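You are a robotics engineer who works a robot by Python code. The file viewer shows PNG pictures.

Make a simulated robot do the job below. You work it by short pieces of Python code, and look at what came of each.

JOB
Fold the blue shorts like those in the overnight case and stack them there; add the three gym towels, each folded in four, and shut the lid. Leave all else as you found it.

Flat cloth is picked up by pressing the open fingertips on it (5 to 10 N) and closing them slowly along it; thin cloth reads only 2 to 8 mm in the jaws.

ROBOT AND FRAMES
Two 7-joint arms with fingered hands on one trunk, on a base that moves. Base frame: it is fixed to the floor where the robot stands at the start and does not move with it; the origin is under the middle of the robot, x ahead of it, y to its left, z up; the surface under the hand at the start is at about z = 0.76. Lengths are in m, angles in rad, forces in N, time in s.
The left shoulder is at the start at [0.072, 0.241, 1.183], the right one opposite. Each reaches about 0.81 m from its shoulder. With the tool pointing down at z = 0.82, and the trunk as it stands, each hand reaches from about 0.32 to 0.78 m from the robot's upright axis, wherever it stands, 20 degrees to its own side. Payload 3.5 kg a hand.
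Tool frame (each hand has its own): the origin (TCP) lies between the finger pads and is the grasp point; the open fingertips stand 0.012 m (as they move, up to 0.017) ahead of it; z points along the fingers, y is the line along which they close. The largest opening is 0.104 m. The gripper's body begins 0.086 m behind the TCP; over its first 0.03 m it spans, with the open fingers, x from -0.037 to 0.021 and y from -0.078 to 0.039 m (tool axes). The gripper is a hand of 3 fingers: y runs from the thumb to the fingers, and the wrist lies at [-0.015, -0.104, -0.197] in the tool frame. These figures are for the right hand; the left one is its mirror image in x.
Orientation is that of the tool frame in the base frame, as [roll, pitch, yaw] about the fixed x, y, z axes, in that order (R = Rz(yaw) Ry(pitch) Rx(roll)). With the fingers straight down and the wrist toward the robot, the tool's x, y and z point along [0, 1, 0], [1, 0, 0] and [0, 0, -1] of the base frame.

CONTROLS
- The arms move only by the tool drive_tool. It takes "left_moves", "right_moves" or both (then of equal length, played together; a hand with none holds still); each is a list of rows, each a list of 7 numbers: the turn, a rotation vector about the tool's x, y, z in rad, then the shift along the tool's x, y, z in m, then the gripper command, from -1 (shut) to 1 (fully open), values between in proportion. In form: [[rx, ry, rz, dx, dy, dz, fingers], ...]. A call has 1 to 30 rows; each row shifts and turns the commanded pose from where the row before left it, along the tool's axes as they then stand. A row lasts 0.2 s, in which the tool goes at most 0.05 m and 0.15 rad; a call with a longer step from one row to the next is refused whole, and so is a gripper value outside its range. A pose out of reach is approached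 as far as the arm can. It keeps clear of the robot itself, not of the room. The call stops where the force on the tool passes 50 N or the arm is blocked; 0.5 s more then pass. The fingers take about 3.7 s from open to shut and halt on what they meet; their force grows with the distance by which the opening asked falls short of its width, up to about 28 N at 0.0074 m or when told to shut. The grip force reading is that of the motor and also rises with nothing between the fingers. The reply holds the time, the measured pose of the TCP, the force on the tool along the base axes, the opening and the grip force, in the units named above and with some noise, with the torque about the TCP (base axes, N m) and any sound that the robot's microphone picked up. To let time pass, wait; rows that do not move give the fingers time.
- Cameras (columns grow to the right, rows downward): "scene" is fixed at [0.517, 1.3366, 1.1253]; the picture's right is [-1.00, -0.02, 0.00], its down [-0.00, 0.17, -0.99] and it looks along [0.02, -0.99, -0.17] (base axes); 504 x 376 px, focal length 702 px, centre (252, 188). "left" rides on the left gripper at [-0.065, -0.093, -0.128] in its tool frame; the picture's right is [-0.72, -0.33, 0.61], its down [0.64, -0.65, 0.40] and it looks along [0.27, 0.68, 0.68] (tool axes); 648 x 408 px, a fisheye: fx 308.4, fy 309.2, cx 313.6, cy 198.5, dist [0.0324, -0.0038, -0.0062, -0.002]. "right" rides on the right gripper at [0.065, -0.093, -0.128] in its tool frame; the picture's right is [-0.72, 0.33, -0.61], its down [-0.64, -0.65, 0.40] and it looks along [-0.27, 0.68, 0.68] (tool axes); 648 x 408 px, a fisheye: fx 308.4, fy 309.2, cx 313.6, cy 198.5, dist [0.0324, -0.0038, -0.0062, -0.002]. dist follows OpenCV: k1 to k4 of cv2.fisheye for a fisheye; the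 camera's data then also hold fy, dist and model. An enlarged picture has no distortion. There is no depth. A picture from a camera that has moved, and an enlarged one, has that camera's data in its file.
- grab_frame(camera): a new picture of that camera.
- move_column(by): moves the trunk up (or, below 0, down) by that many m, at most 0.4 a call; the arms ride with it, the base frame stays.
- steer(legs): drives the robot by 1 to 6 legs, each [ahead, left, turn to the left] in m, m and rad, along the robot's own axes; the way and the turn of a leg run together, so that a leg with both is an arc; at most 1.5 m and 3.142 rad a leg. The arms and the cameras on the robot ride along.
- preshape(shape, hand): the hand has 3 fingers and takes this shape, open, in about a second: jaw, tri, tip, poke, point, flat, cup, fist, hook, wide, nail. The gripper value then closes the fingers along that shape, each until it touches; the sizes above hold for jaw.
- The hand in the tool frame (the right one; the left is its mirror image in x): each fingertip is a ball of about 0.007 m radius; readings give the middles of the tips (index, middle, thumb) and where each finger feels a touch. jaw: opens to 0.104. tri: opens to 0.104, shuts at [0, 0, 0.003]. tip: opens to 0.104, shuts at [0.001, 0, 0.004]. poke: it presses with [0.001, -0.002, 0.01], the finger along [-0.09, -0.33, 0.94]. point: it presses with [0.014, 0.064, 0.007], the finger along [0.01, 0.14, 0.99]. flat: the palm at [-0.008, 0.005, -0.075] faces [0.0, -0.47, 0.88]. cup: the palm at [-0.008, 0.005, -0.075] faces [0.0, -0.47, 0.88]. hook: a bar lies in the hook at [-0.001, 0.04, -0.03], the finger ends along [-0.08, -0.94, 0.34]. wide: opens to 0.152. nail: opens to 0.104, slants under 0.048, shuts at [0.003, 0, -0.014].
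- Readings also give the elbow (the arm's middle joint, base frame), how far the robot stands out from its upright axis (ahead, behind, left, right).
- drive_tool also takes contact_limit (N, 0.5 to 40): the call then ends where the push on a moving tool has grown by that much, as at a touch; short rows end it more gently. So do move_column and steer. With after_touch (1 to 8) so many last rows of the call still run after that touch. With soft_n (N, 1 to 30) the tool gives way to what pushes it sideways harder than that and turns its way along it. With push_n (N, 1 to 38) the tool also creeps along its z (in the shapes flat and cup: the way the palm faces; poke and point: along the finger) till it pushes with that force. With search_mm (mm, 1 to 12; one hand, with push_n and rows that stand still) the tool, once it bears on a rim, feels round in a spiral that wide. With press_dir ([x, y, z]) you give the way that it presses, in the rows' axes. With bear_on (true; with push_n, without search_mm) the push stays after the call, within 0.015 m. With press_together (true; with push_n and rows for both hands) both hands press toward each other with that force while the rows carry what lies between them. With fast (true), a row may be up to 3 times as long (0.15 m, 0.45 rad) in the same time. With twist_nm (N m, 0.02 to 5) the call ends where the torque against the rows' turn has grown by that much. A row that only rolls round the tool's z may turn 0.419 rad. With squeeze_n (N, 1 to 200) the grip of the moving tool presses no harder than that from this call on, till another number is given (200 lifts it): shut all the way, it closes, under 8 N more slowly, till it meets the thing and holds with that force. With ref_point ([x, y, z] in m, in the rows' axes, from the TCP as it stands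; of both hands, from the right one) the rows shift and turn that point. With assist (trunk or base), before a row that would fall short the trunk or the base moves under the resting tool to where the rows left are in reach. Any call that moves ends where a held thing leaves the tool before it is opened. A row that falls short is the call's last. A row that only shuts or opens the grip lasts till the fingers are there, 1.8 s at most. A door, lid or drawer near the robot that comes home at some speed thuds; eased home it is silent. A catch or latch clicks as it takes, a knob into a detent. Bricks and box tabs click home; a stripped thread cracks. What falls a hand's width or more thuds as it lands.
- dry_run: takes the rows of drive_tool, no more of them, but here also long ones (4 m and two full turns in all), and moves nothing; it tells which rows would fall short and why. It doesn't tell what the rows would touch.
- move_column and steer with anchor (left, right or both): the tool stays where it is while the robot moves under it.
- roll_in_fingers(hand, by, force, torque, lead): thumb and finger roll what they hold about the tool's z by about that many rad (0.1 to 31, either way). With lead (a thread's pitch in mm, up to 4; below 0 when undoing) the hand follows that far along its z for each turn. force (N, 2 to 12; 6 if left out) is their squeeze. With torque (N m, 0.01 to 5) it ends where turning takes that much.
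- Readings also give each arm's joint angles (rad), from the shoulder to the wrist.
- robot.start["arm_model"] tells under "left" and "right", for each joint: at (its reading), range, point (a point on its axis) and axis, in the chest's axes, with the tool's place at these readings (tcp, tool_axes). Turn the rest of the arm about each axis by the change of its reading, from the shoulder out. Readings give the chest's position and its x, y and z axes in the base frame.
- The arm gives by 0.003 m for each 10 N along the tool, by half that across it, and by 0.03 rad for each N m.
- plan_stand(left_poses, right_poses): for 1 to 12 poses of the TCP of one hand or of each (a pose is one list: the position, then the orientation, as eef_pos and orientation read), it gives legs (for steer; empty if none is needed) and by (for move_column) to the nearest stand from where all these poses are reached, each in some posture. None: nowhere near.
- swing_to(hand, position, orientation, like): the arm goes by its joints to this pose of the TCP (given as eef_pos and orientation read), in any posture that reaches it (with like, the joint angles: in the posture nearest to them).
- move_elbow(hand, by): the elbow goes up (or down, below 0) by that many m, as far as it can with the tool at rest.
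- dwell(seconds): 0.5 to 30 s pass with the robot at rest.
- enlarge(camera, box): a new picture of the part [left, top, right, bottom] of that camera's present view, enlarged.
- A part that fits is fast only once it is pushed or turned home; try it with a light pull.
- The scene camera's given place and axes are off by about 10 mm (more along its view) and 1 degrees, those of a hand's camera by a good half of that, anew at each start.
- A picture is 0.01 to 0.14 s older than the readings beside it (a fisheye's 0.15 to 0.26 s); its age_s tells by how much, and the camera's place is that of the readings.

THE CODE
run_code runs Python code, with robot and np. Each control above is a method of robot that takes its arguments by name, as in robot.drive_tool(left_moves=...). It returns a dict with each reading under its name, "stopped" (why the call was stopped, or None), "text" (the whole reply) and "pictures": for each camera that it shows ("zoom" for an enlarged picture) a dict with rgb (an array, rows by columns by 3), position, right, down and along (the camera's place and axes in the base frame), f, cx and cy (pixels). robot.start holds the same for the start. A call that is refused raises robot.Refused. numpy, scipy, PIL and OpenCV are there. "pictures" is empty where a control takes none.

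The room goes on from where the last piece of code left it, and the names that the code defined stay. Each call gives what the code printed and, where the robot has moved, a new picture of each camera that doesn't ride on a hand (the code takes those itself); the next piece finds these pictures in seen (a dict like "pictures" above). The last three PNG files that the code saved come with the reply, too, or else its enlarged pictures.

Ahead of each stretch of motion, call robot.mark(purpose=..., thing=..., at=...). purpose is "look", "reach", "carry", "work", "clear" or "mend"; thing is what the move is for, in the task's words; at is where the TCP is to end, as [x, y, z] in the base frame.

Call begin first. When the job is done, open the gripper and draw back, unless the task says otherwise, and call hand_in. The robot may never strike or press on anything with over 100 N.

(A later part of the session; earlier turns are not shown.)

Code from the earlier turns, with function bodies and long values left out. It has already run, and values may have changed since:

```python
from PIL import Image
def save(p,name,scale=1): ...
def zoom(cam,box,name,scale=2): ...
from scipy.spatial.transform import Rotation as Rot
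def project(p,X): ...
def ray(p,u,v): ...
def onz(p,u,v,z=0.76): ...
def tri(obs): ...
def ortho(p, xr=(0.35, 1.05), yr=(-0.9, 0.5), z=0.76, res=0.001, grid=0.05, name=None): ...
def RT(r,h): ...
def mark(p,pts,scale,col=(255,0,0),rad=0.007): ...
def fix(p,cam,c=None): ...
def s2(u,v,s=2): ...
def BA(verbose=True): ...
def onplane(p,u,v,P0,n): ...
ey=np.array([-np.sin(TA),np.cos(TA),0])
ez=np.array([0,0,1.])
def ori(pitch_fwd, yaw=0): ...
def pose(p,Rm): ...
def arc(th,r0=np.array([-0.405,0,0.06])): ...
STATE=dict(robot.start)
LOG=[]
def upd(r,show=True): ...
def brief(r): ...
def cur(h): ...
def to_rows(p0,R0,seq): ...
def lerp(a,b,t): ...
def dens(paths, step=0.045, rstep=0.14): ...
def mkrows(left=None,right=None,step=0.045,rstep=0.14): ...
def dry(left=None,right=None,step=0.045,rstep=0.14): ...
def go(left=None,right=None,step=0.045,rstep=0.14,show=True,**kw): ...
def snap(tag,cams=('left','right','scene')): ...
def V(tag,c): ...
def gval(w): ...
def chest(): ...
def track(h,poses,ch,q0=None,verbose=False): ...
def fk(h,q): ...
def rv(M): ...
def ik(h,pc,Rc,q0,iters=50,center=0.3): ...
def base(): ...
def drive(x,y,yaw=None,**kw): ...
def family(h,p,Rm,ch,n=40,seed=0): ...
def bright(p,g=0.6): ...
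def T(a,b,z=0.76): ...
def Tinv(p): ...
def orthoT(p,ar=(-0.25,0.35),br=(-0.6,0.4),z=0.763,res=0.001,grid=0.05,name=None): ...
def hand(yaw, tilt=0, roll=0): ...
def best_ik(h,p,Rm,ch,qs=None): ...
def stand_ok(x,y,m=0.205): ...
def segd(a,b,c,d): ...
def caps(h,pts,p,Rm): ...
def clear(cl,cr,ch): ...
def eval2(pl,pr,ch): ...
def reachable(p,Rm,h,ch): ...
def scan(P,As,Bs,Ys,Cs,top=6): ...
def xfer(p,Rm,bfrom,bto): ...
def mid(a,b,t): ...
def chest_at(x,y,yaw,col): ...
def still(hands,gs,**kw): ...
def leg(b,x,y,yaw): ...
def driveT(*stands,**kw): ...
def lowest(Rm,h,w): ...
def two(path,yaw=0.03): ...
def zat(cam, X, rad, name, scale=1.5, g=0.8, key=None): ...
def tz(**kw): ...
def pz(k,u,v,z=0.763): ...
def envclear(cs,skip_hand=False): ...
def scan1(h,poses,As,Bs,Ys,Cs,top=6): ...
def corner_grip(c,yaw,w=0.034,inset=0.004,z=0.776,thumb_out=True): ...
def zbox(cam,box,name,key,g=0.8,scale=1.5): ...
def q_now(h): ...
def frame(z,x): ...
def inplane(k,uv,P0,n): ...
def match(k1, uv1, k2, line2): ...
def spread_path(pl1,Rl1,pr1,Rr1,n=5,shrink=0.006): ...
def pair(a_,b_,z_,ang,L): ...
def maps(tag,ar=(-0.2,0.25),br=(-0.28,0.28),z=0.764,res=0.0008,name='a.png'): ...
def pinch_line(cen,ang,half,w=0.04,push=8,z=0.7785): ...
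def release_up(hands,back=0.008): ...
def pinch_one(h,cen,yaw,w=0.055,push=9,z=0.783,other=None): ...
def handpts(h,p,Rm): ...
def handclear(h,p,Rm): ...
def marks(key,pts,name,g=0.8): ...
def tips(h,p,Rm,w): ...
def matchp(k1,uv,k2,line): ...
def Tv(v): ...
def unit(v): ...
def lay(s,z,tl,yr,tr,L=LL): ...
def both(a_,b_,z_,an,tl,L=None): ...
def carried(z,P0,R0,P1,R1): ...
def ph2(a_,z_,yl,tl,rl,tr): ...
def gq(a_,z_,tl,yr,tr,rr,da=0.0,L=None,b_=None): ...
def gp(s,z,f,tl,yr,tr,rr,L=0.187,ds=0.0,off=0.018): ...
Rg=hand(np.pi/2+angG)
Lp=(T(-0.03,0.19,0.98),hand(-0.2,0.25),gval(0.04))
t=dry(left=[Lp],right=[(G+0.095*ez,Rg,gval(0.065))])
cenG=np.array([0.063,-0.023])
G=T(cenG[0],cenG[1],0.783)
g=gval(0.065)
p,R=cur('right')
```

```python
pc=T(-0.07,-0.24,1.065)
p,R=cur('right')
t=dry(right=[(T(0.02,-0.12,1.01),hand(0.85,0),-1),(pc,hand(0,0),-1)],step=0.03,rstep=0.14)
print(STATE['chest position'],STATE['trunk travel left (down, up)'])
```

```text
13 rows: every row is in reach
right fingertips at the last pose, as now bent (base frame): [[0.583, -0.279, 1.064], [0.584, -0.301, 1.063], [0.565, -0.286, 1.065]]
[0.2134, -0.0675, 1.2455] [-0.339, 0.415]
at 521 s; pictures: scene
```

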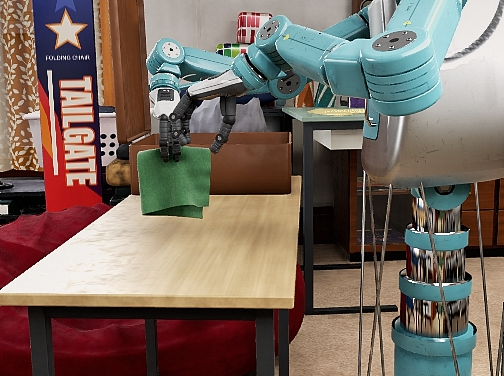

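```python
print(len(LOG))
for i,l in enumerate(LOG[:22]):
    L=[x for x in l.split('\n') if any(k in x for k in ['stopped','t =','right_eef','right_ft','mean','right_gripper','sound','click','heard'])]
    print(i,' | '.join(x[:110] for x in L))
print(LOG[6])
```

```text
129
0 right_eef_pos: [0.4828, -0.7802, 1.004] | right_ft_force: [0.5, 0.8, 0.7] | right_gripper_width: 0.0438
1 right_eef_pos: [0.4836, -0.7749, 0.9553] | right_ft_force: [0.8, 0.5, 0.9] | right_gripper_width: 0.0425
2 left_mean force: [0.24, 0.16, 0.04] | right_eef_pos: [0.4833, -0.7752, 0.9568] | right_ft_force: [-0.2, 0.7, -0.4] | right_mean force: [0.7, 0.13, 0.63] | right_gripper_width: 0.0
3 right_eef_pos: [0.5305, -0.7785, 1.0951] | right_ft_force: [-2.9, 1.0, -1.8] | right_gripper_width: 0.0
4 right_eef_pos: [0.7169, -0.79, 1.2718] | right_ft_force: [2.0, 2.3, -4.6] | right_gripper_width: 0.0
5 right_eef_pos: [0.8945, -0.8003, 1.3161] | right_ft_force: [-2.0, -0.3, -6.3] | right_gripper_width: 0.0
6 right_eef_pos: [0.9687, -0.8049, 1.3123] | right_ft_force: [-2.1, -1.5, -11.2] | right_gripper_width: 0.0
7 right_eef_pos: [0.9778, -0.8058, 1.3112] | right_ft_force: [0.2, -0.3, 0.8] | right_gripper_width: 0.0191
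8 right_eef_pos: [0.9751, -0.805, 1.3967] | right_ft_force: [0.7, 0.4, 0.1] | right_gripper_width: 0.0165
9 right_eef_pos: [0.6287, -0.8603, 1.1023] | right_ft_force: [0.9, -0.3, 1.5] | right_gripper_width: 0.0981
10 right_eef_pos: [0.4974, -0.1154, 1.2778] | right_ft_force: [0.6, -0.3, 0.5] | right_gripper_width: 0.0455
11 right_eef_pos: [0.5148, 0.235, 0.7788] | right_ft_force: [-0.3, -0.7, 0.0] | right_gripper_width: 0.0455
12 left_mean force: [-0.01, 0.43, 3.36] | right_eef_pos: [0.5147, 0.2359, 0.7726] | right_ft_force: [0.5, -1.6, 9.3] | right_mean force: [0.3, -0.97, 4.2] | right_gripper_width: 0.0458
13 left_mean force: [-0.91, -0.41, 6.74] | right_eef_pos: [0.5147, 0.2355, 0.7717] | right_ft_force: [-1.3, -1.8, 8.4] | right_mean force: [0.26, -0.03, 6.91] | right_gripper_width: 0.0064
14 right_eef_pos: [0.503, 0.1152, 0.9325] | right_ft_force: [0.8, -1.0, -0.4] | right_gripper_width: 0.0033
15 right_eef_pos: [0.4837, -0.3065, 0.7906] | right_ft_force: [1.4, -0.7, 0.5] | right_gripper_width: 0.0033
16 right_eef_pos: [0.4899, -0.3356, 0.8793] | right_ft_force: [-0.6, -0.3, -0.1] | right_gripper_width: 0.0484
17 right_eef_pos: [0.6773, -0.1983, 0.7823] | right_ft_force: [0.2, -0.3, 0.6] | right_gripper_width: 0.095
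18 right_eef_pos: [0.7118, -0.3284, 0.7964] | right_ft_force: [0.8, 0.5, 0.4] | right_gripper_width: 0.095
19 right_eef_pos: [0.6398, -0.3534, 0.89] | right_ft_force: [0.3, 0.0, 0.4] | right_gripper_width: 0.0612
20 right_eef_pos: [0.665, -0.3096, 0.782] | right_ft_force: [0.4, -0.3, 1.3] | right_gripper_width: 0.0614
21 left_mean force: [-0.44, 0.36, 4.19] | right_eef_pos: [0.6649, -0.3098, 0.775] | right_ft_force: [0.5, 0.1, 7.6] | right_mean force: [0.68, -0.36, 3.51] | right_gripper_width: 0.0614
t: 29.7
left_eef_pos: [0.5083, -0.0777, 1.0921]
left_orientation: [-3.14, 0.0, 2.178]
left_ft_force: [-0.4, -0.5, -0.3]
left_torque: [0.08, -0.08, 0.01]
left_gripper_width: 0.1036
left_grasp_force: 0.0
left_shape: jaw
left_fingertips: [[-0.0063, 0.0576, 0.0037], [0.0111, 0.0592, 0.0041], [0.0001, -0.0594, 0.0028]]
left_joint angles: [0.581, 0.504, -1.161, 1.986, 0.131, -1.492, 1.201]
left_elbow: [0.176, 0.022, 1.268]
right_eef_pos: [0.9687, -0.8049, 1.3123]
right_orientation: [-2.946, 0.003, 1.509]
right_ft_force: [-2.1, -1.5, -11.2]
right_torque: [0.16, 0.64, 0.0]
right_gripper_width: 0.0
right_grasp_force: 27.9
right_shape: jaw
right_fingertips: [[0.0061, 0.0031, 0.0039], [-0.0086, -0.0029, -0.0004], [0.0007, -0.0052, 0.0021]]
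right_touch: [[0.0063, 0.0046, -0.012], -, [0.001, -0.005, -0.0057]]
right_joint angles: [-0.904, 1.904, 0.421, 0.586, 2.175, -1.023, -0.15]
right_elbow: [0.635, -0.737, 1.54]
right joints allow a turn about the tool's z of: [1.047, -0.175]
trunk travel left (down, up): [-0.588, 0.166]
robot x, y, heading: [0.2293, -0.3829, 0.608]
stands out: [0.48, 0.24, 0.43, 0.82]
chest position: [0.2361, -0.3805, 1.4938]
chest axes: [[0.8202, 0.5721, -0.0065], [-0.5721, 0.8202, 0.001], [0.0059, 0.0029, 1.0]]
at 521 s; pictures: none, as the robot has not moved
```

```python
robot.mark(purpose='carry',thing='green gym towel',at=list(T(-0.02,-0.70,0.838)))
pc=T(-0.085,-0.24,1.065)
go(right=[(T(0.01,-0.12,1.01),hand(0.85,0),-1),(pc,hand(0,0),-1)],step=0.03,rstep=0.14)
driveT((-0.475,-0.50,0))
snap(106)
p,R=cur('right')
zat('scene',p-0.07*ez,0.13,'a.png',key='s106'); zat('left',p-0.06*ez,0.13,'b.png',key='l106')
Image.fromarray(np.hstack([orthoT(V(106,'right'),ar=(-0.22,0.3),br=(-0.95,-0.52),z=0.812,res=0.0007),np.array(Image.fromarray(V(106,'right')['rgb']).resize((1180,743)))[:orthoT(V(106,'right'),ar=(-0.22,0.3),br=(-0.95,-0.52),z=0.812,res=0.0007).shape[0]]])).save('c.png')
```

```text
t=524.4 stopped=None
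 l p=[0.6379, 0.1365, 0.9901] o=[2.887, -0.003, 1.313] F=[-0.5, -0.1, -0.6] w=0.0400 g=0.0 q=[0.52, 1.08, -0.66, 2.4, 0.45, -1.18, 0.91]
 r p=[0.5574, -0.2886, 1.0668] o=[3.138, -0.004, 1.511] F=[0.3, -0.2, -0.4] w=0.0066 g=27.9 q=[0.9, 0.76, -0.61, 2.51, 0.8, -2.0, 1.09]
 right joints allow a turn about the tool's z of: [1.571, -4.363]
t=527.3 stopped=None
 l p=[0.6173, -0.3171, 0.9901] o=[2.885, -0.002, 1.315] F=[-1.2, -0.4, -0.3] w=0.0400 g=0.0 q=[0.52, 1.08, -0.66, 2.4, 0.45, -1.18, 0.91]
 r p=[0.5378, -0.7422, 1.0666] o=[3.14, 0.002, 1.51] F=[1.0, -0.3, -0.8] w=0.0066 g=28.1 q=[0.9, 0.76, -0.61, 2.51, 0.79, -2.01, 1.09]
 base T [-0.4728 -0.494 ] -0.0006588054321927939 hands T [-0.0241 -0.2646  0.9901] [-0.0782 -0.6937  1.0666]
Traceback (most recent call last):
  File "code176", line 7, in <module>
    zat('scene',p-0.07*ez,0.13,'a.png',key='s106'); zat('left',p-0.06*ez,0.13,'b.png',key='l106')
                                                    ~~~^^^^^^^^^^^^^^^^^^^^^^^^^^^^^^^^^^^^^^^^^^
  File "code58", line 8, in zat
    z=fix(robot.enlarge(camera=cam,box=box)['pictures']['zoom'],cam)
          ~~~~~~~~~~~~~^^^^^^^^^^^^^^^^^^^^
Refused: -9899 is not a number from 0 to 648
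at 528 s; pictures: scene, a.png
```

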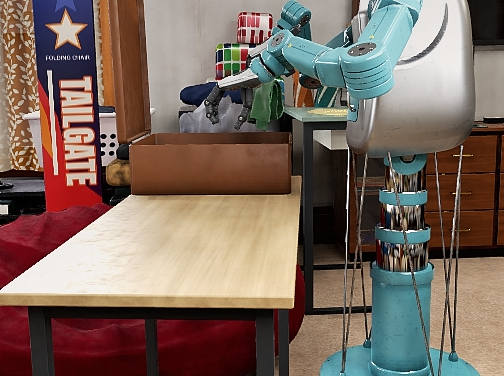

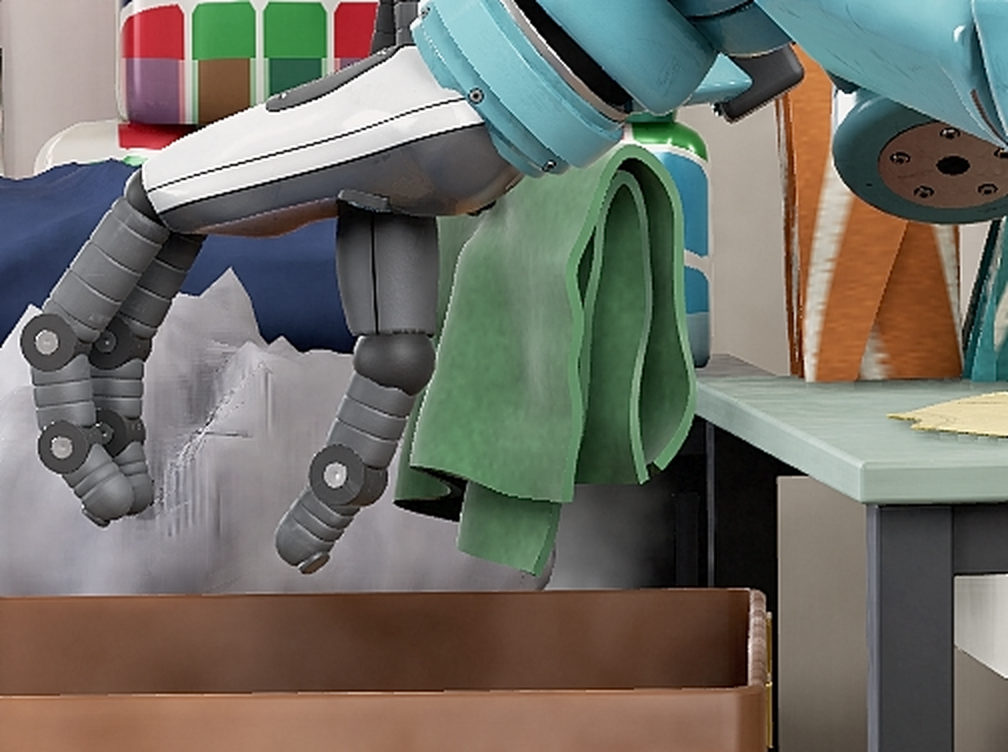

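```python
snap(106)
o=orthoT(V(106,'right'),ar=(-0.22,0.3),br=(-0.95,-0.52),z=0.812,res=0.0007)
Image.fromarray(o).save('b.png')
save(bright(V(106,'right'),0.8),'c.png',2)
p,R=cur('right')
zat('right',T(-0.09,-0.69,0.88),0.17,'a.png',key='r106')
```

```text
at 528 s; pictures: b.png, c.png, a.png
```

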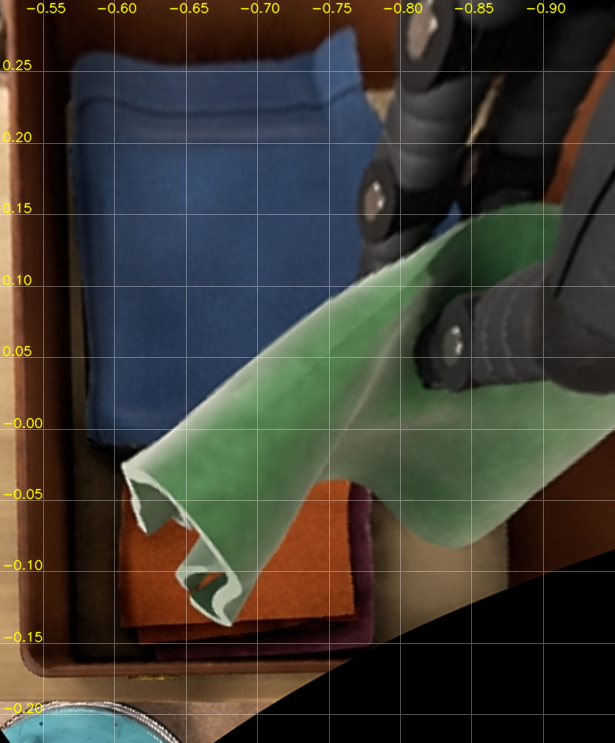

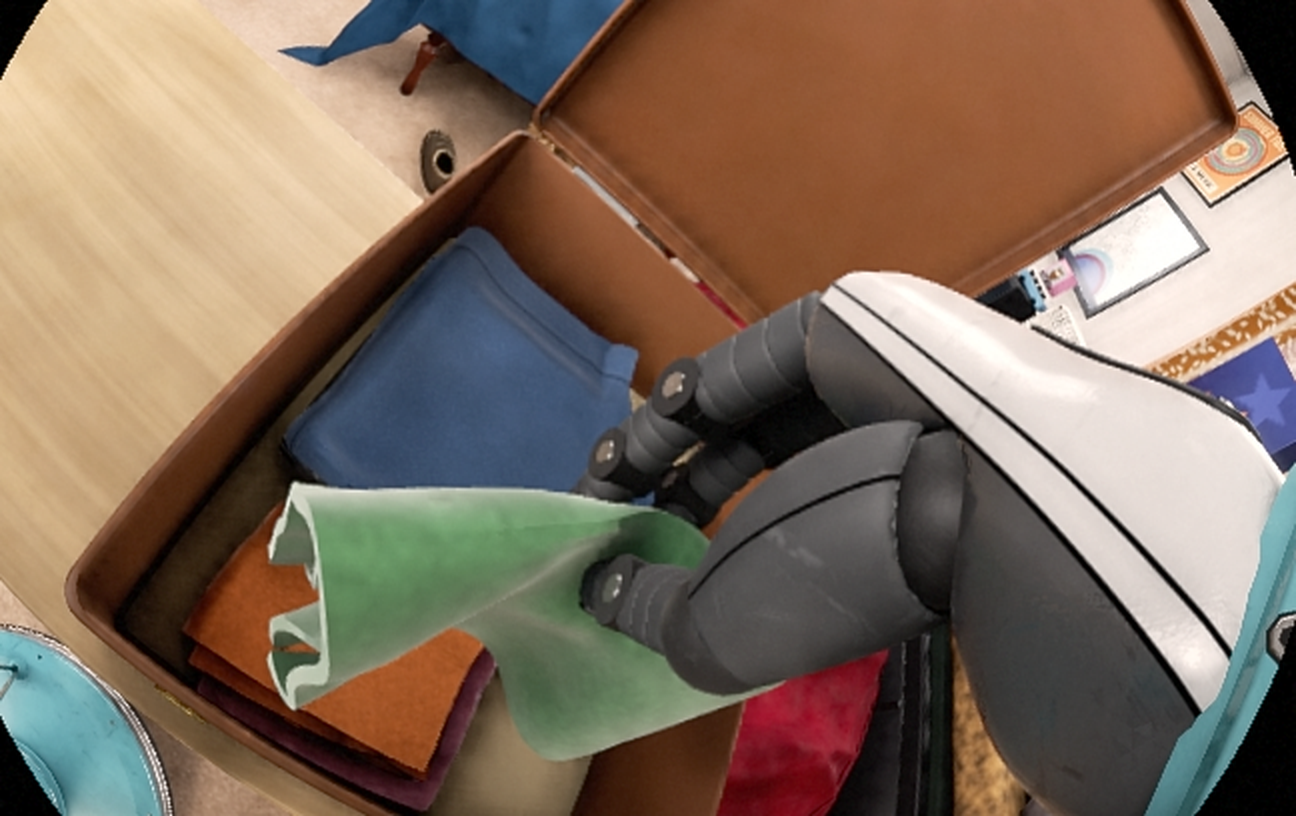

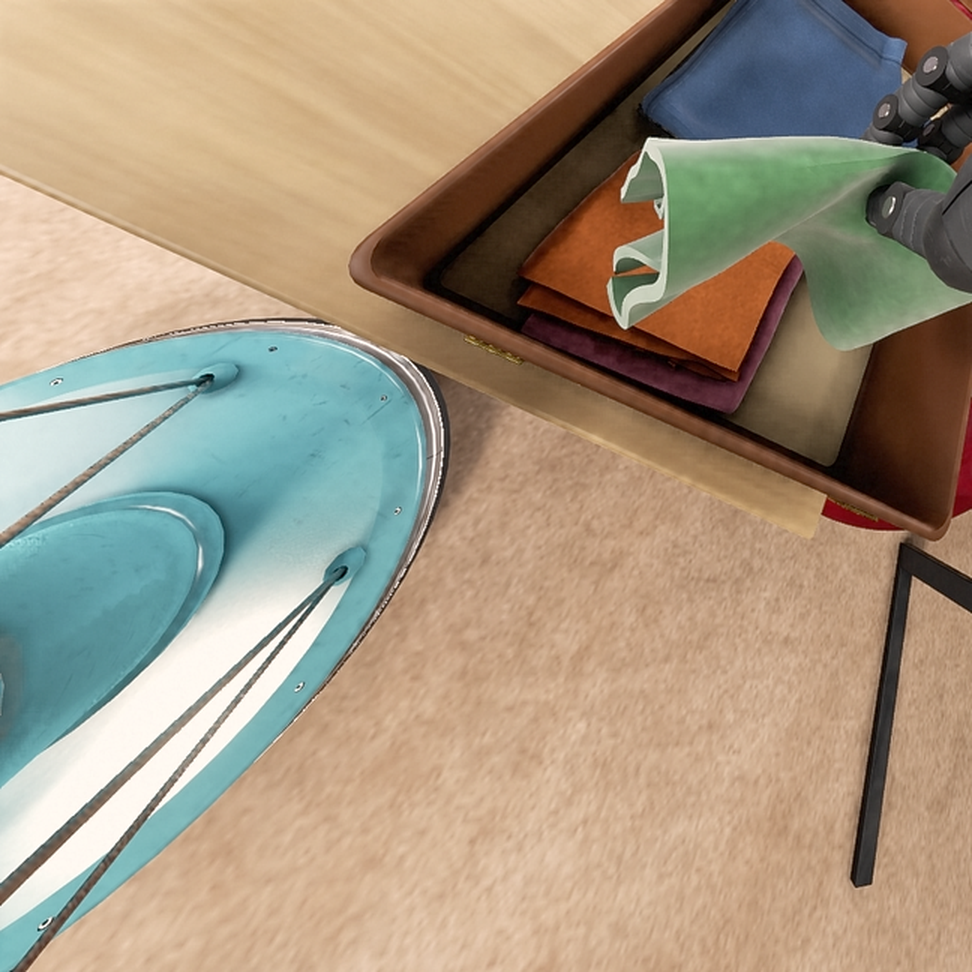

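```python
p,R=cur('right')
z=zat('scene',p-0.07*ez,0.11,None,key='s106')
pts=[p]+[T(Tinv(p)[0]+da,Tinv(p)[1]+db,1.0666+dz) for da,db,dz in [(0,0.08,0),(0,0.08,-0.12),(0.05,0.08,-0.12),(0,-0.08,-0.12),(0.05,-0.08,-0.12)]]
marks('s106',pts,'a.png')
zat('right',p-0.05*ez,0.13,'b.png',key='r106')
```

```text
at 528 s; pictures: a.png, b.png
```

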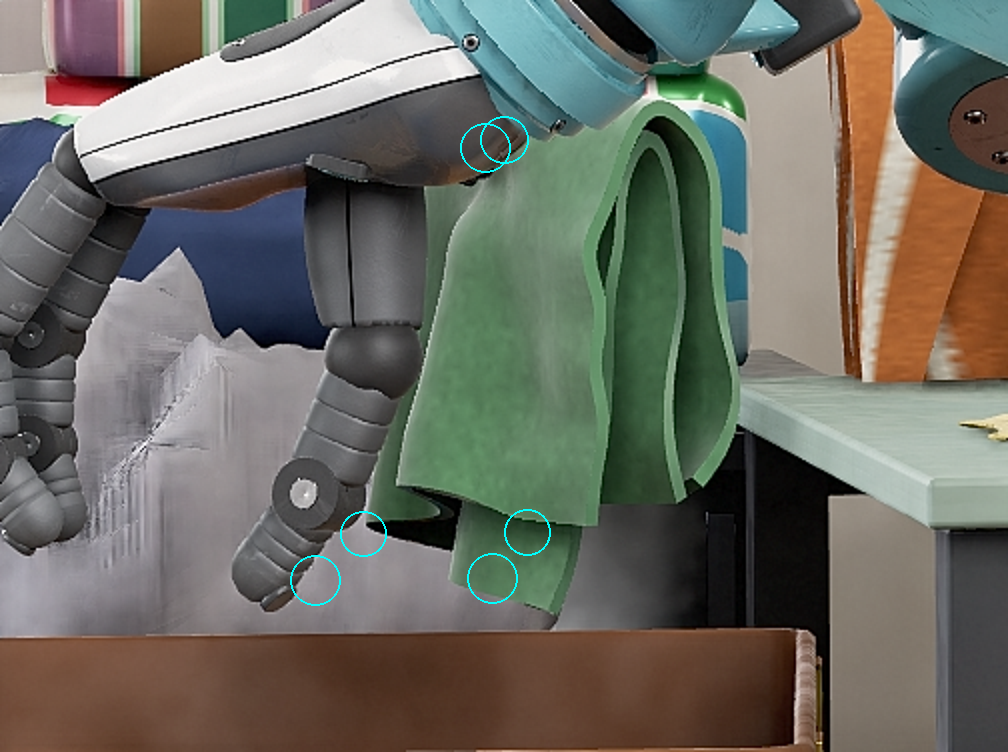

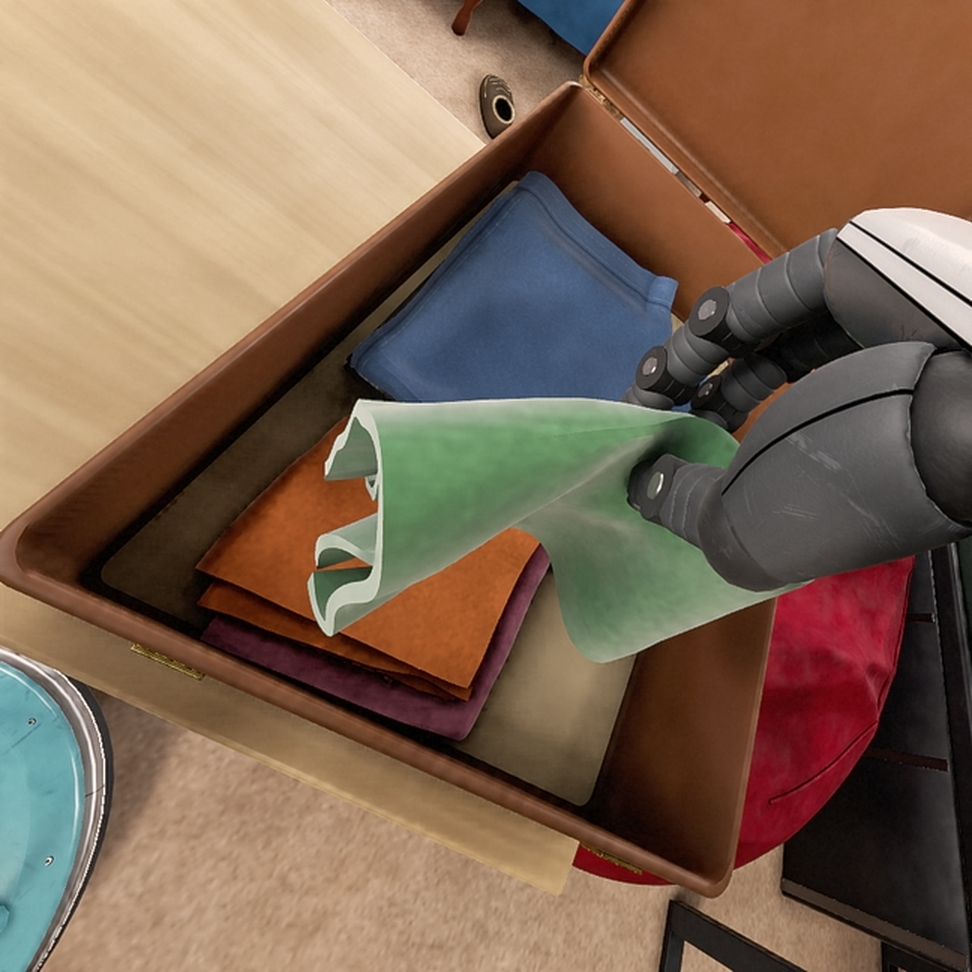

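```python
pT=Tinv(p); print('TCP',pT)
for nm,a_,b_ in [('ridge open end',(660,104),(362,403)),('lead outer',(594,524),(326,478)),('lead inner',(558,612),(372,495)),('trail inner',(680,502),(322,565)),('trail outer bulge',(738,400),(330,634)),('trail outer tip',(690,490),(312,578))]:
    print(nm,end=' '); tz(s106=a_,r106=b_)
for uv in [(600,660),(545,530),(520,527),(810,585)]:
    print(uv,[np.round(pz('r106',*uv,zz),3) for zz in (0.95,0.97,1.07)])
```

```text
TCP [-0.0782 -0.6937  1.0666]
ridge open end lead outer lead inner trail inner trail outer bulge trail outer tip (600, 660) [array([-0.109, -0.768,  0.95 ]), array([-0.113, -0.757,  0.97 ]), array([-0.133, -0.699,  1.07 ])]
(545, 530) [array([-0.075, -0.715,  0.95 ]), array([-0.082, -0.708,  0.97 ]), array([-0.116, -0.672,  1.07 ])]
(520, 527) [array([-0.08 , -0.704,  0.95 ]), array([-0.087, -0.698,  0.97 ]), array([-0.119, -0.667,  1.07 ])]
(810, 585) [array([-0.011, -0.895,  0.95 ]), array([-0.023, -0.873,  0.97 ]), array([-0.084, -0.763,  1.07 ])]
at 528 s; pictures: none, as the robot has not moved
```

```python
for nm,a_,b_ in [('ridge open end',(660,104),(362,403)),('lead outer',(594,524),(326,478)),('lead inner',(558,612),(372,495)),('trail inner',(680,502),(322,565)),('trail outer bulge',(738,400),(330,634)),('trail outer tip',(690,490),(312,578))]:
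    X,e=tz(s106=a_,r106=b_); print(nm,np.round(X-pT,3),e)
zat('right',T(-0.125,-0.63,1.0),0.05,'a.png',key='r106b')
```

```text
ridge open end [-0.045  0.071  0.012] 0.0037
lead outer [-0.029  0.068 -0.106] 0.0003
lead inner [-0.018  0.05  -0.133] 0.0013
trail inner [-0.052  0.05  -0.101] 0.0004
trail outer bulge [-0.069  0.038 -0.073] 0.0006
trail outer tip [-0.056  0.05  -0.098] 0.0014
at 528 s; pictures: a.png
```

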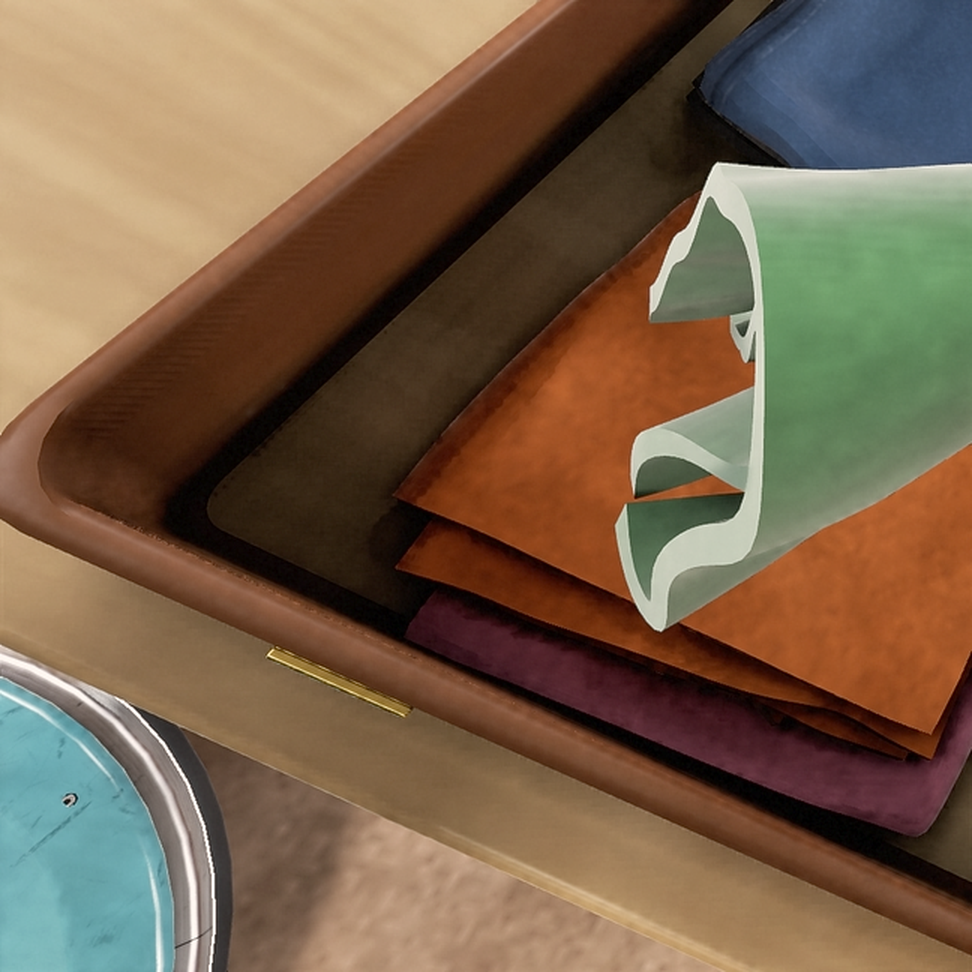

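```python
def hl(phi,yaw=-0.3): return Rot.from_rotvec(phi*ey).as_matrix()@hand(yaw,0)
bG=-0.692
WP=[(T(-0.08,bG,1.005),hl(0.0),-1),(T(-0.118,bG,0.962),hl(0.1),-1),(T(-0.122,bG,0.935),hl(0.15),-1),(T(-0.112,bG,0.908),hl(0.2),-1),(T(-0.085,bG,0.878),hl(0.28),-1),(T(-0.05,bG,0.855),hl(0.35),-1),(T(-0.012,bG,0.843),hl(0.4),-1)]
dry(right=WP,step=0.02)
print([handclear('right',w[0],w[1]) for w in WP])
print([(j['range']) for j in robot.start['arm_model']['right']['joints']] if 'joints' in robot.start['arm_model']['right'] else robot.start['arm_model']['right'].keys())
print(track('right',[(w[0],w[1]) for w in WP],chest(),q0=STATE['right_joint angles'],verbose=True))
```

```text
19 rows: every row is in reach
right fingertips at the last pose, as now bent (base frame): [[0.613, -0.737, 0.837], [0.61, -0.759, 0.836], [0.596, -0.745, 0.846]]
[(np.float64(0.15), 6), (np.float64(0.102), 8), (np.float64(0.078), 6), (np.float64(0.055), 6), (np.float64(0.054), 6), (np.float64(0.084), 6), (np.float64(0.082), 0)]
dict_keys(['at', 'range', 'point', 'axis', 'slides', 'tcp', 'tool_axes'])
[ 0.536 -0.74   1.005] [ 1.15  0.86 -1.2   2.48  0.67 -1.91  1.63] 0.0 0.03 elbow [ 0.38 -0.99  1.14]
[ 0.498 -0.738  0.962] [ 1.23  0.9  -1.46  2.51  0.69 -1.82  1.78] 0.0004 0.0 elbow [ 0.38 -0.99  1.16]
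[ 0.494 -0.738  0.935] [ 1.27  0.9  -1.59  2.46  0.68 -1.73  1.81] 0.0 0.05 elbow [ 0.38 -0.99  1.16]
[ 0.504 -0.739  0.908] [ 1.25  0.88 -1.62  2.35  0.69 -1.65  1.78] 0.0 0.16 elbow [ 0.38 -0.99  1.16]
[ 0.531 -0.74   0.878] [ 1.23  0.83 -1.62  2.15  0.75 -1.55  1.66] 0.0 0.36 elbow [ 0.39 -0.98  1.15]
[ 0.566 -0.742  0.855] [ 1.23  0.75 -1.59  1.92  0.83 -1.46  1.52] 0.0 0.54 elbow [ 0.4  -0.96  1.14]
[ 0.604 -0.744  0.843] [ 1.23  0.67 -1.56  1.69  0.91 -1.41  1.38] 0.0 0.6 elbow [ 0.42 -0.94  1.14]
(np.float64(0.00035267397273337764), np.float64(0.0))
at 528 s; pictures: scene
```

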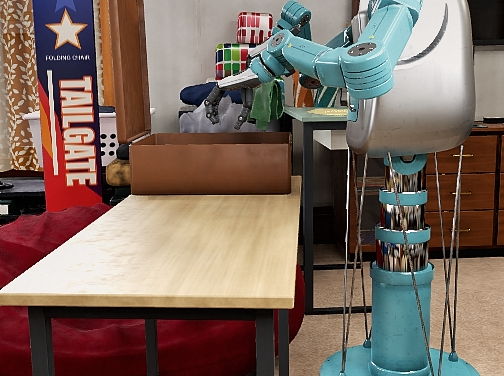

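```python
WP[0]=(T(-0.08,bG,0.992),hl(0.0),-1)
go(right=WP[:3],step=[0.025,0.018,0.014])
snap(107)
p,R=cur('right')
zat('right',p-0.05*ez,0.14,'a.png',key='r107',g=0.7)
zat('scene',p,0.1,'b.png',key='s107')
```

```text
t=531.0 stopped=None
 l p=[0.6172, -0.3182, 0.9902] o=[2.887, -0.003, 1.315] F=[-0.8, -0.3, -0.6] w=0.0400 g=0.1 q=[0.52, 1.08, -0.66, 2.4, 0.45, -1.18, 0.91]
 r p=[0.4948, -0.7387, 0.9357] o=[-3.002, 0.045, 1.214] F=[0.2, -0.3, -0.7] w=0.0059 g=27.6 q=[0.87, 0.85, -1.16, 2.46, 0.55, -1.9, 1.58]
 right joints allow a turn about the tool's z of: [1.047, -4.712]
at 531 s; pictures: scene, a.png, b.png
```

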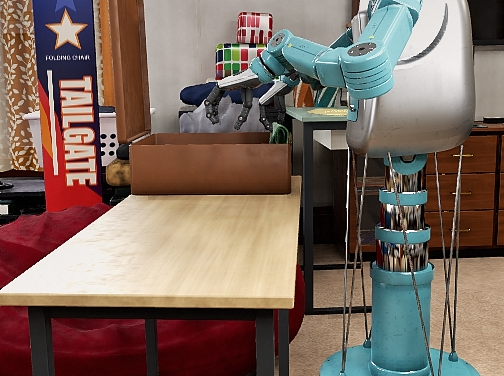

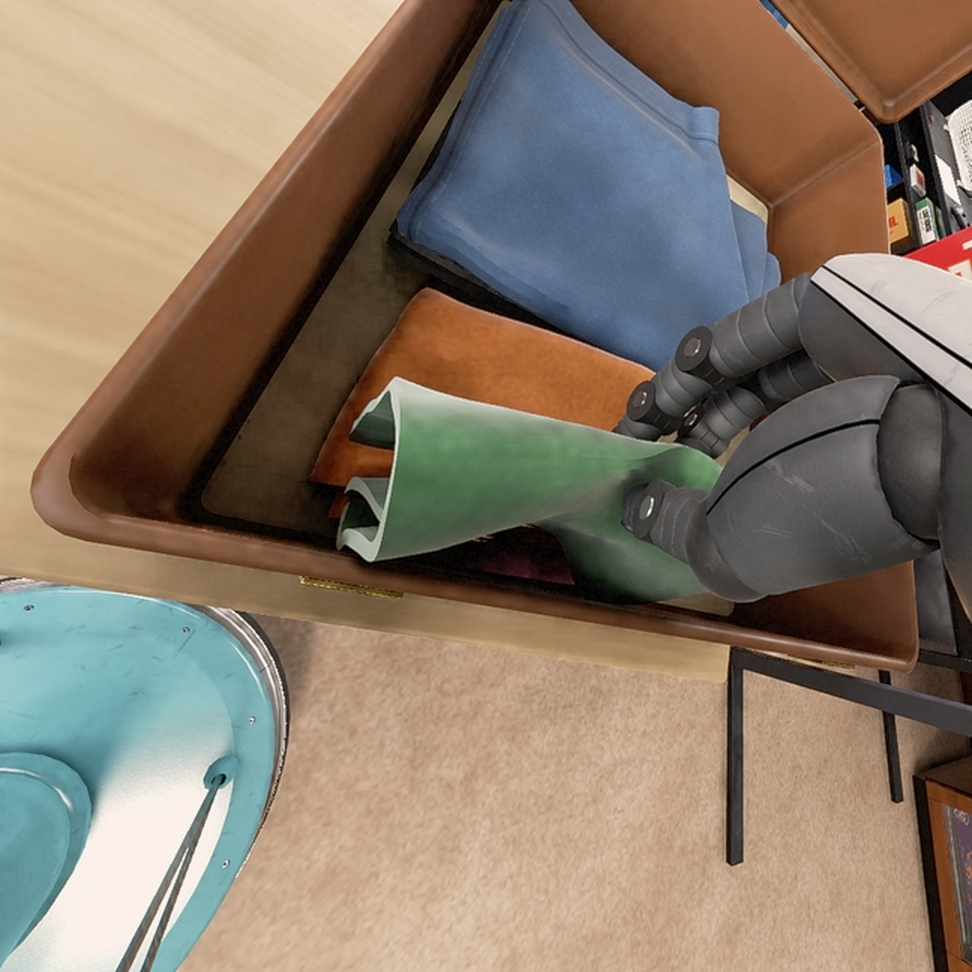

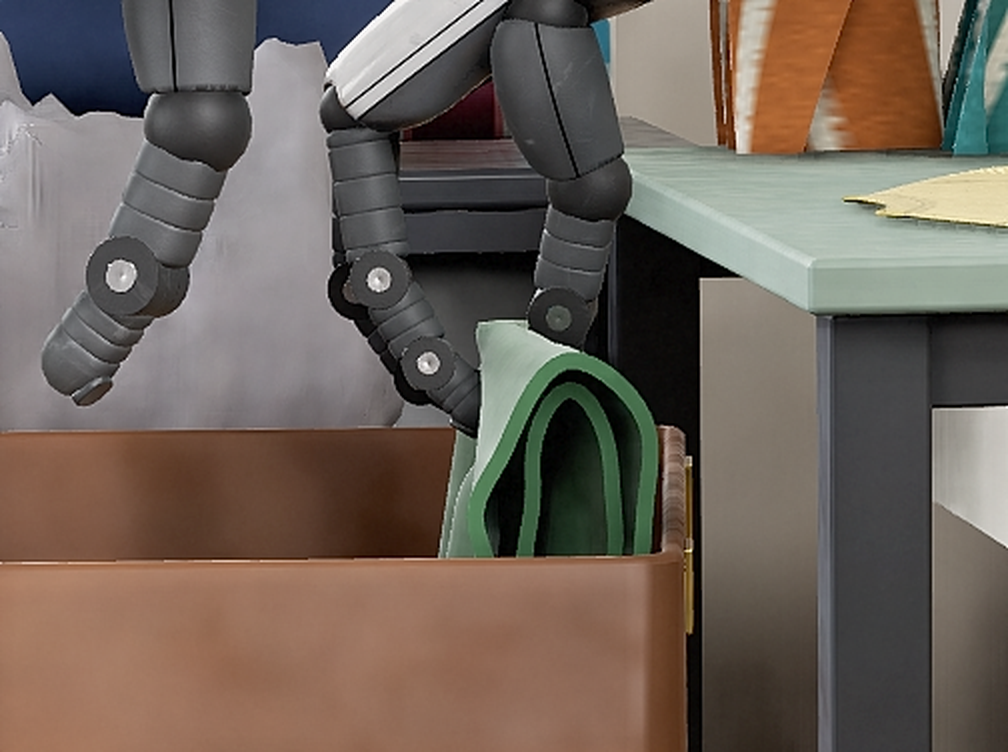

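```python
go(right=WP[3:6],step=0.014)
snap(108)
p,R=cur('right')
zat('right',T(-0.09,-0.69,0.83),0.13,'a.png',key='r108',g=0.7)
Image.fromarray(orthoT(V(108,'right'),ar=(-0.2,0.1),br=(-0.9,-0.54),z=0.82,res=0.0005)).save('b.png')
```

```text
t=533.3 stopped=None
 l p=[0.6173, -0.3182, 0.9902] o=[2.887, -0.003, 1.315] F=[-0.7, -0.2, -0.9] w=0.0400 g=0.0 q=[0.52, 1.08, -0.66, 2.4, 0.45, -1.18, 0.91]
 r p=[0.5655, -0.7408, 0.8546] o=[-2.805, 0.101, 1.227] F=[0.2, -0.3, 0.4] w=0.0059 g=27.9 q=[0.9, 0.7, -1.18, 1.92, 0.66, -1.65, 1.34]
 right joints allow a turn about the tool's z of: [2.094, -2.967]
at 533 s; pictures: scene, a.png, b.png
```

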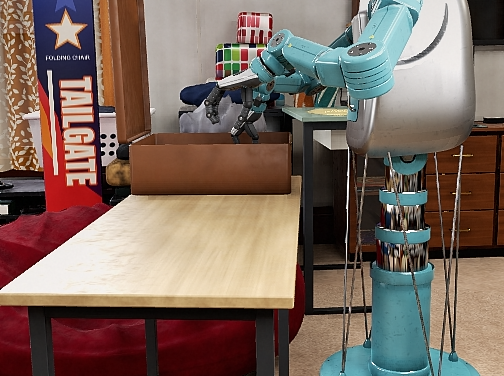

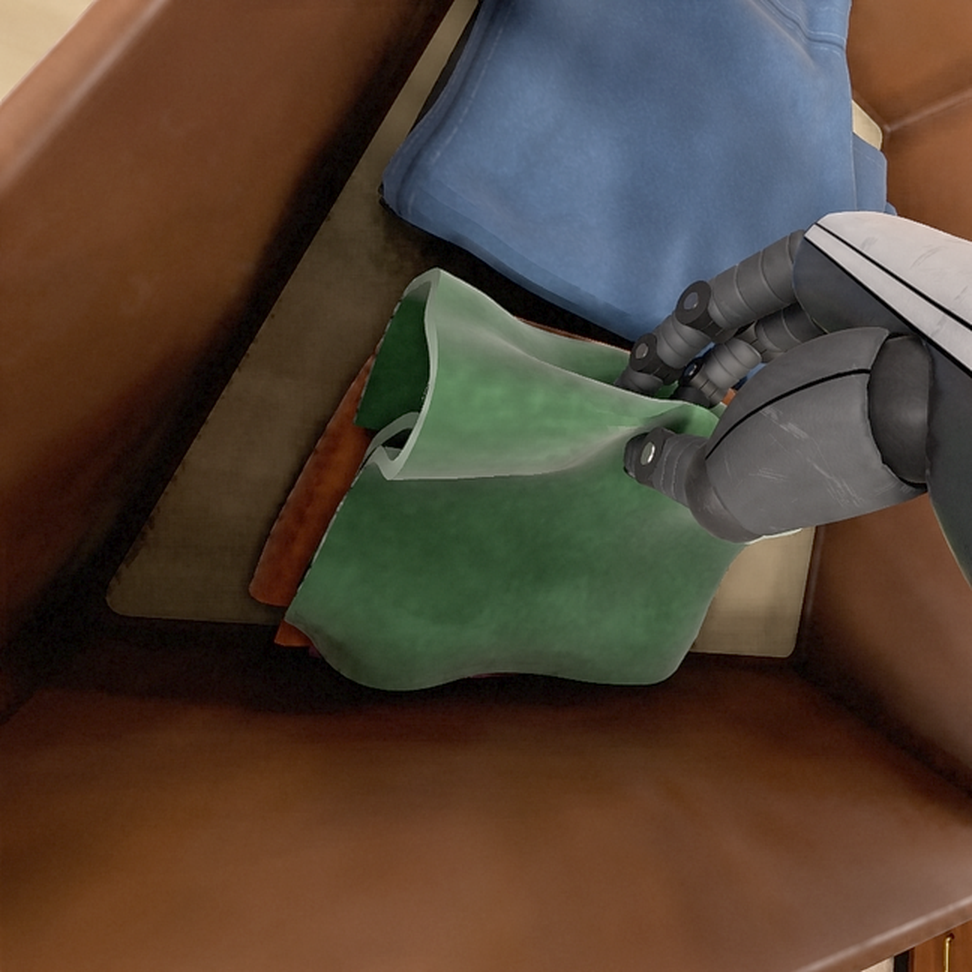

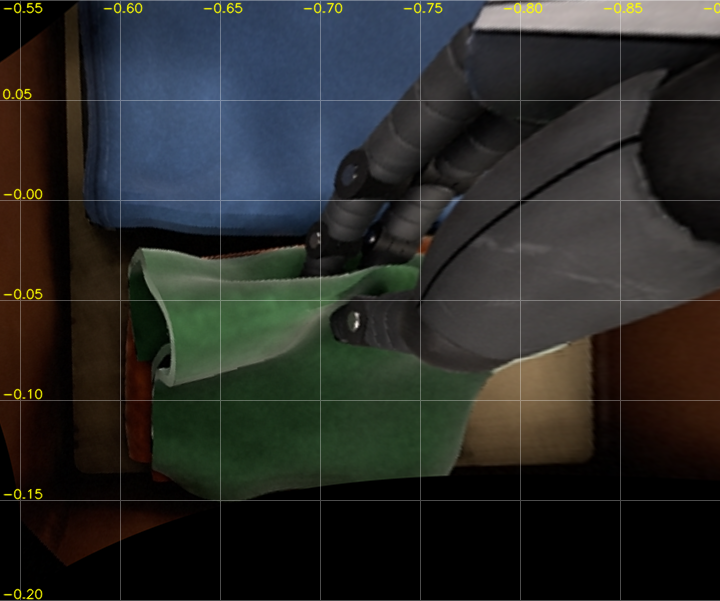

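```python
go(right=[(T(-0.015,bG,0.853),hl(0.42),-1),(T(0.018,bG,0.85),hl(0.5),-1)],step=0.014)
snap(109)
zat('right',T(-0.05,-0.68,0.83),0.12,'a.png',key='r109',g=0.7)
Image.fromarray(orthoT(V(109,'right'),ar=(-0.2,0.1),br=(-0.9,-0.54),z=0.818,res=0.0005)).save('b.png')
```

```text
t=535.1 stopped=None
 l p=[0.6172, -0.3183, 0.9903] o=[2.887, -0.003, 1.315] F=[-1.1, 0.1, -0.7] w=0.0400 g=0.0 q=[0.52, 1.08, -0.66, 2.4, 0.45, -1.18, 0.91]
 r p=[0.6339, -0.7469, 0.8497] o=[-2.658, 0.139, 1.247] F=[-0.2, -0.3, -1.1] w=0.0057 g=27.9 q=[1.03, 0.52, -1.14, 1.44, 0.81, -1.61, 1.06]
 right joints allow a turn about the tool's z of: [1.222, -1.745]
at 535 s; pictures: scene, a.png, b.png
```

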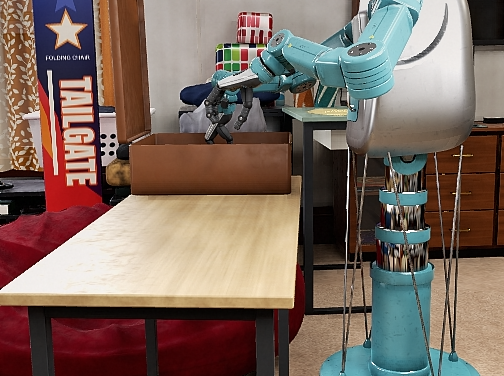

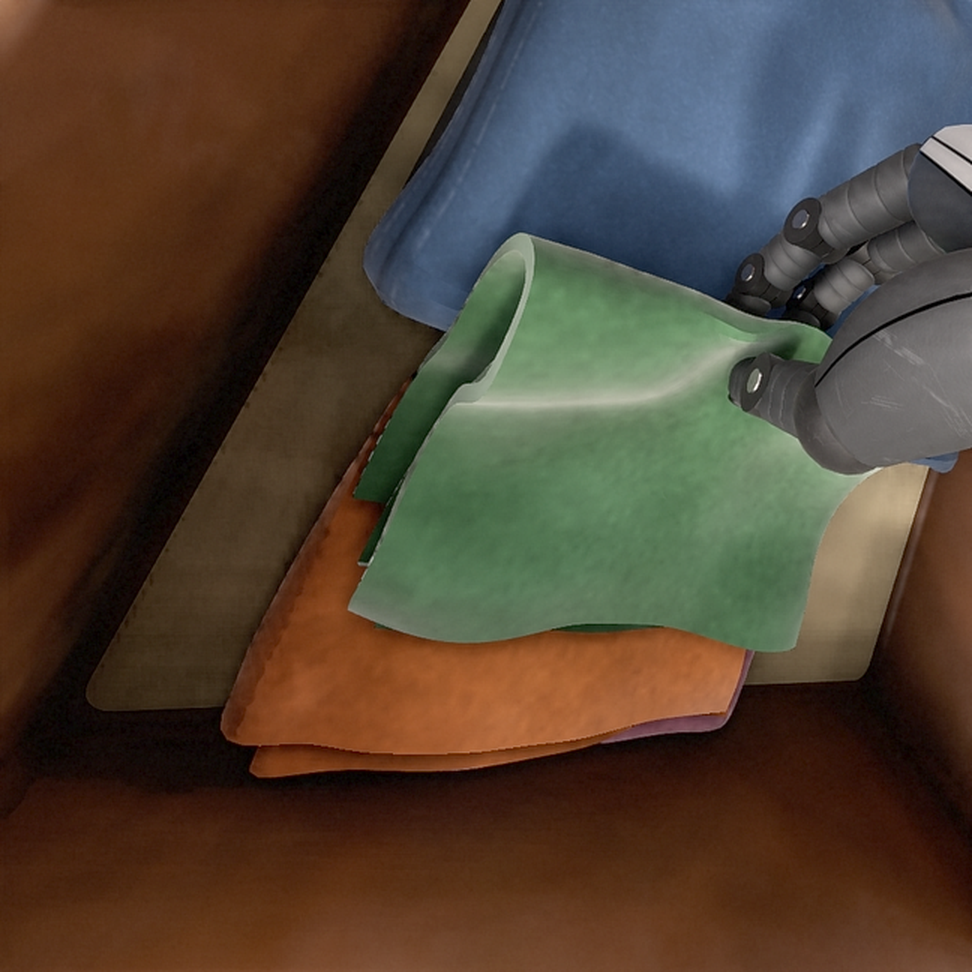

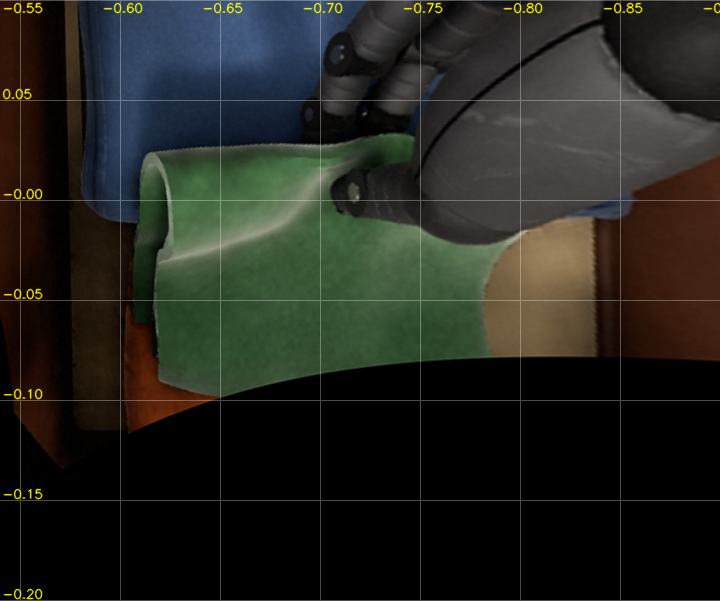

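```python
W1=[(T(0.021,bG,0.847),hl(0.75),-1)]
W2=[(T(0.023,bG,0.849),hl(0.75),gval(0.014)),(T(0.028,bG,0.852),hl(0.75),gval(0.026)),(T(0.05,bG,0.854),hl(0.72),gval(0.028)),(T(0.075,bG,0.868),hl(0.6),gval(0.028)),(T(0.06,bG,0.95),hl(0.2),gval(0.035))]
t=dry(right=W1+W2,step=0.02)
if t.startswith('every'):
    go(right=W1,step=0.012,rstep=0.09,show=False)
    robot.mark(purpose='clear',thing='green gym towel',at=list(W2[-1][0]))
    go(right=W2,step=[0.002,0.003,0.011,0.014,0.03],rstep=0.14)
    snap(110)
    zat('right',T(-0.03,-0.69,0.82),0.13,'a.png',key='r110',g=0.7)
    Image.fromarray(orthoT(V(110,'right'),ar=(-0.2,0.1),br=(-0.9,-0.54),z=0.82,res=0.0005)).save('b.png')
```

```text
13 rows: every row is in reach
right fingertips at the last pose, as now bent (base frame): [[0.685, -0.741, 0.945], [0.682, -0.763, 0.945], [0.666, -0.749, 0.95]]
t=539.2 stopped=None
 l p=[0.6171, -0.3181, 0.9901] o=[2.887, -0.003, 1.315] F=[-1.6, -0.7, -0.6] w=0.0400 g=0.0 q=[0.52, 1.08, -0.66, 2.4, 0.45, -1.18, 0.91]
 r p=[0.6754, -0.75, 0.95] o=[-2.951, 0.062, 1.214] F=[1.1, -1.0, 0.6] w=0.0350 g=0.0 q=[1.15, 0.61, -1.12, 1.71, 0.72, -1.66, 1.18]
 right joints allow a turn about the tool's z of: [1.745, -2.269]
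at 539 s; pictures: scene, a.png, b.png
```

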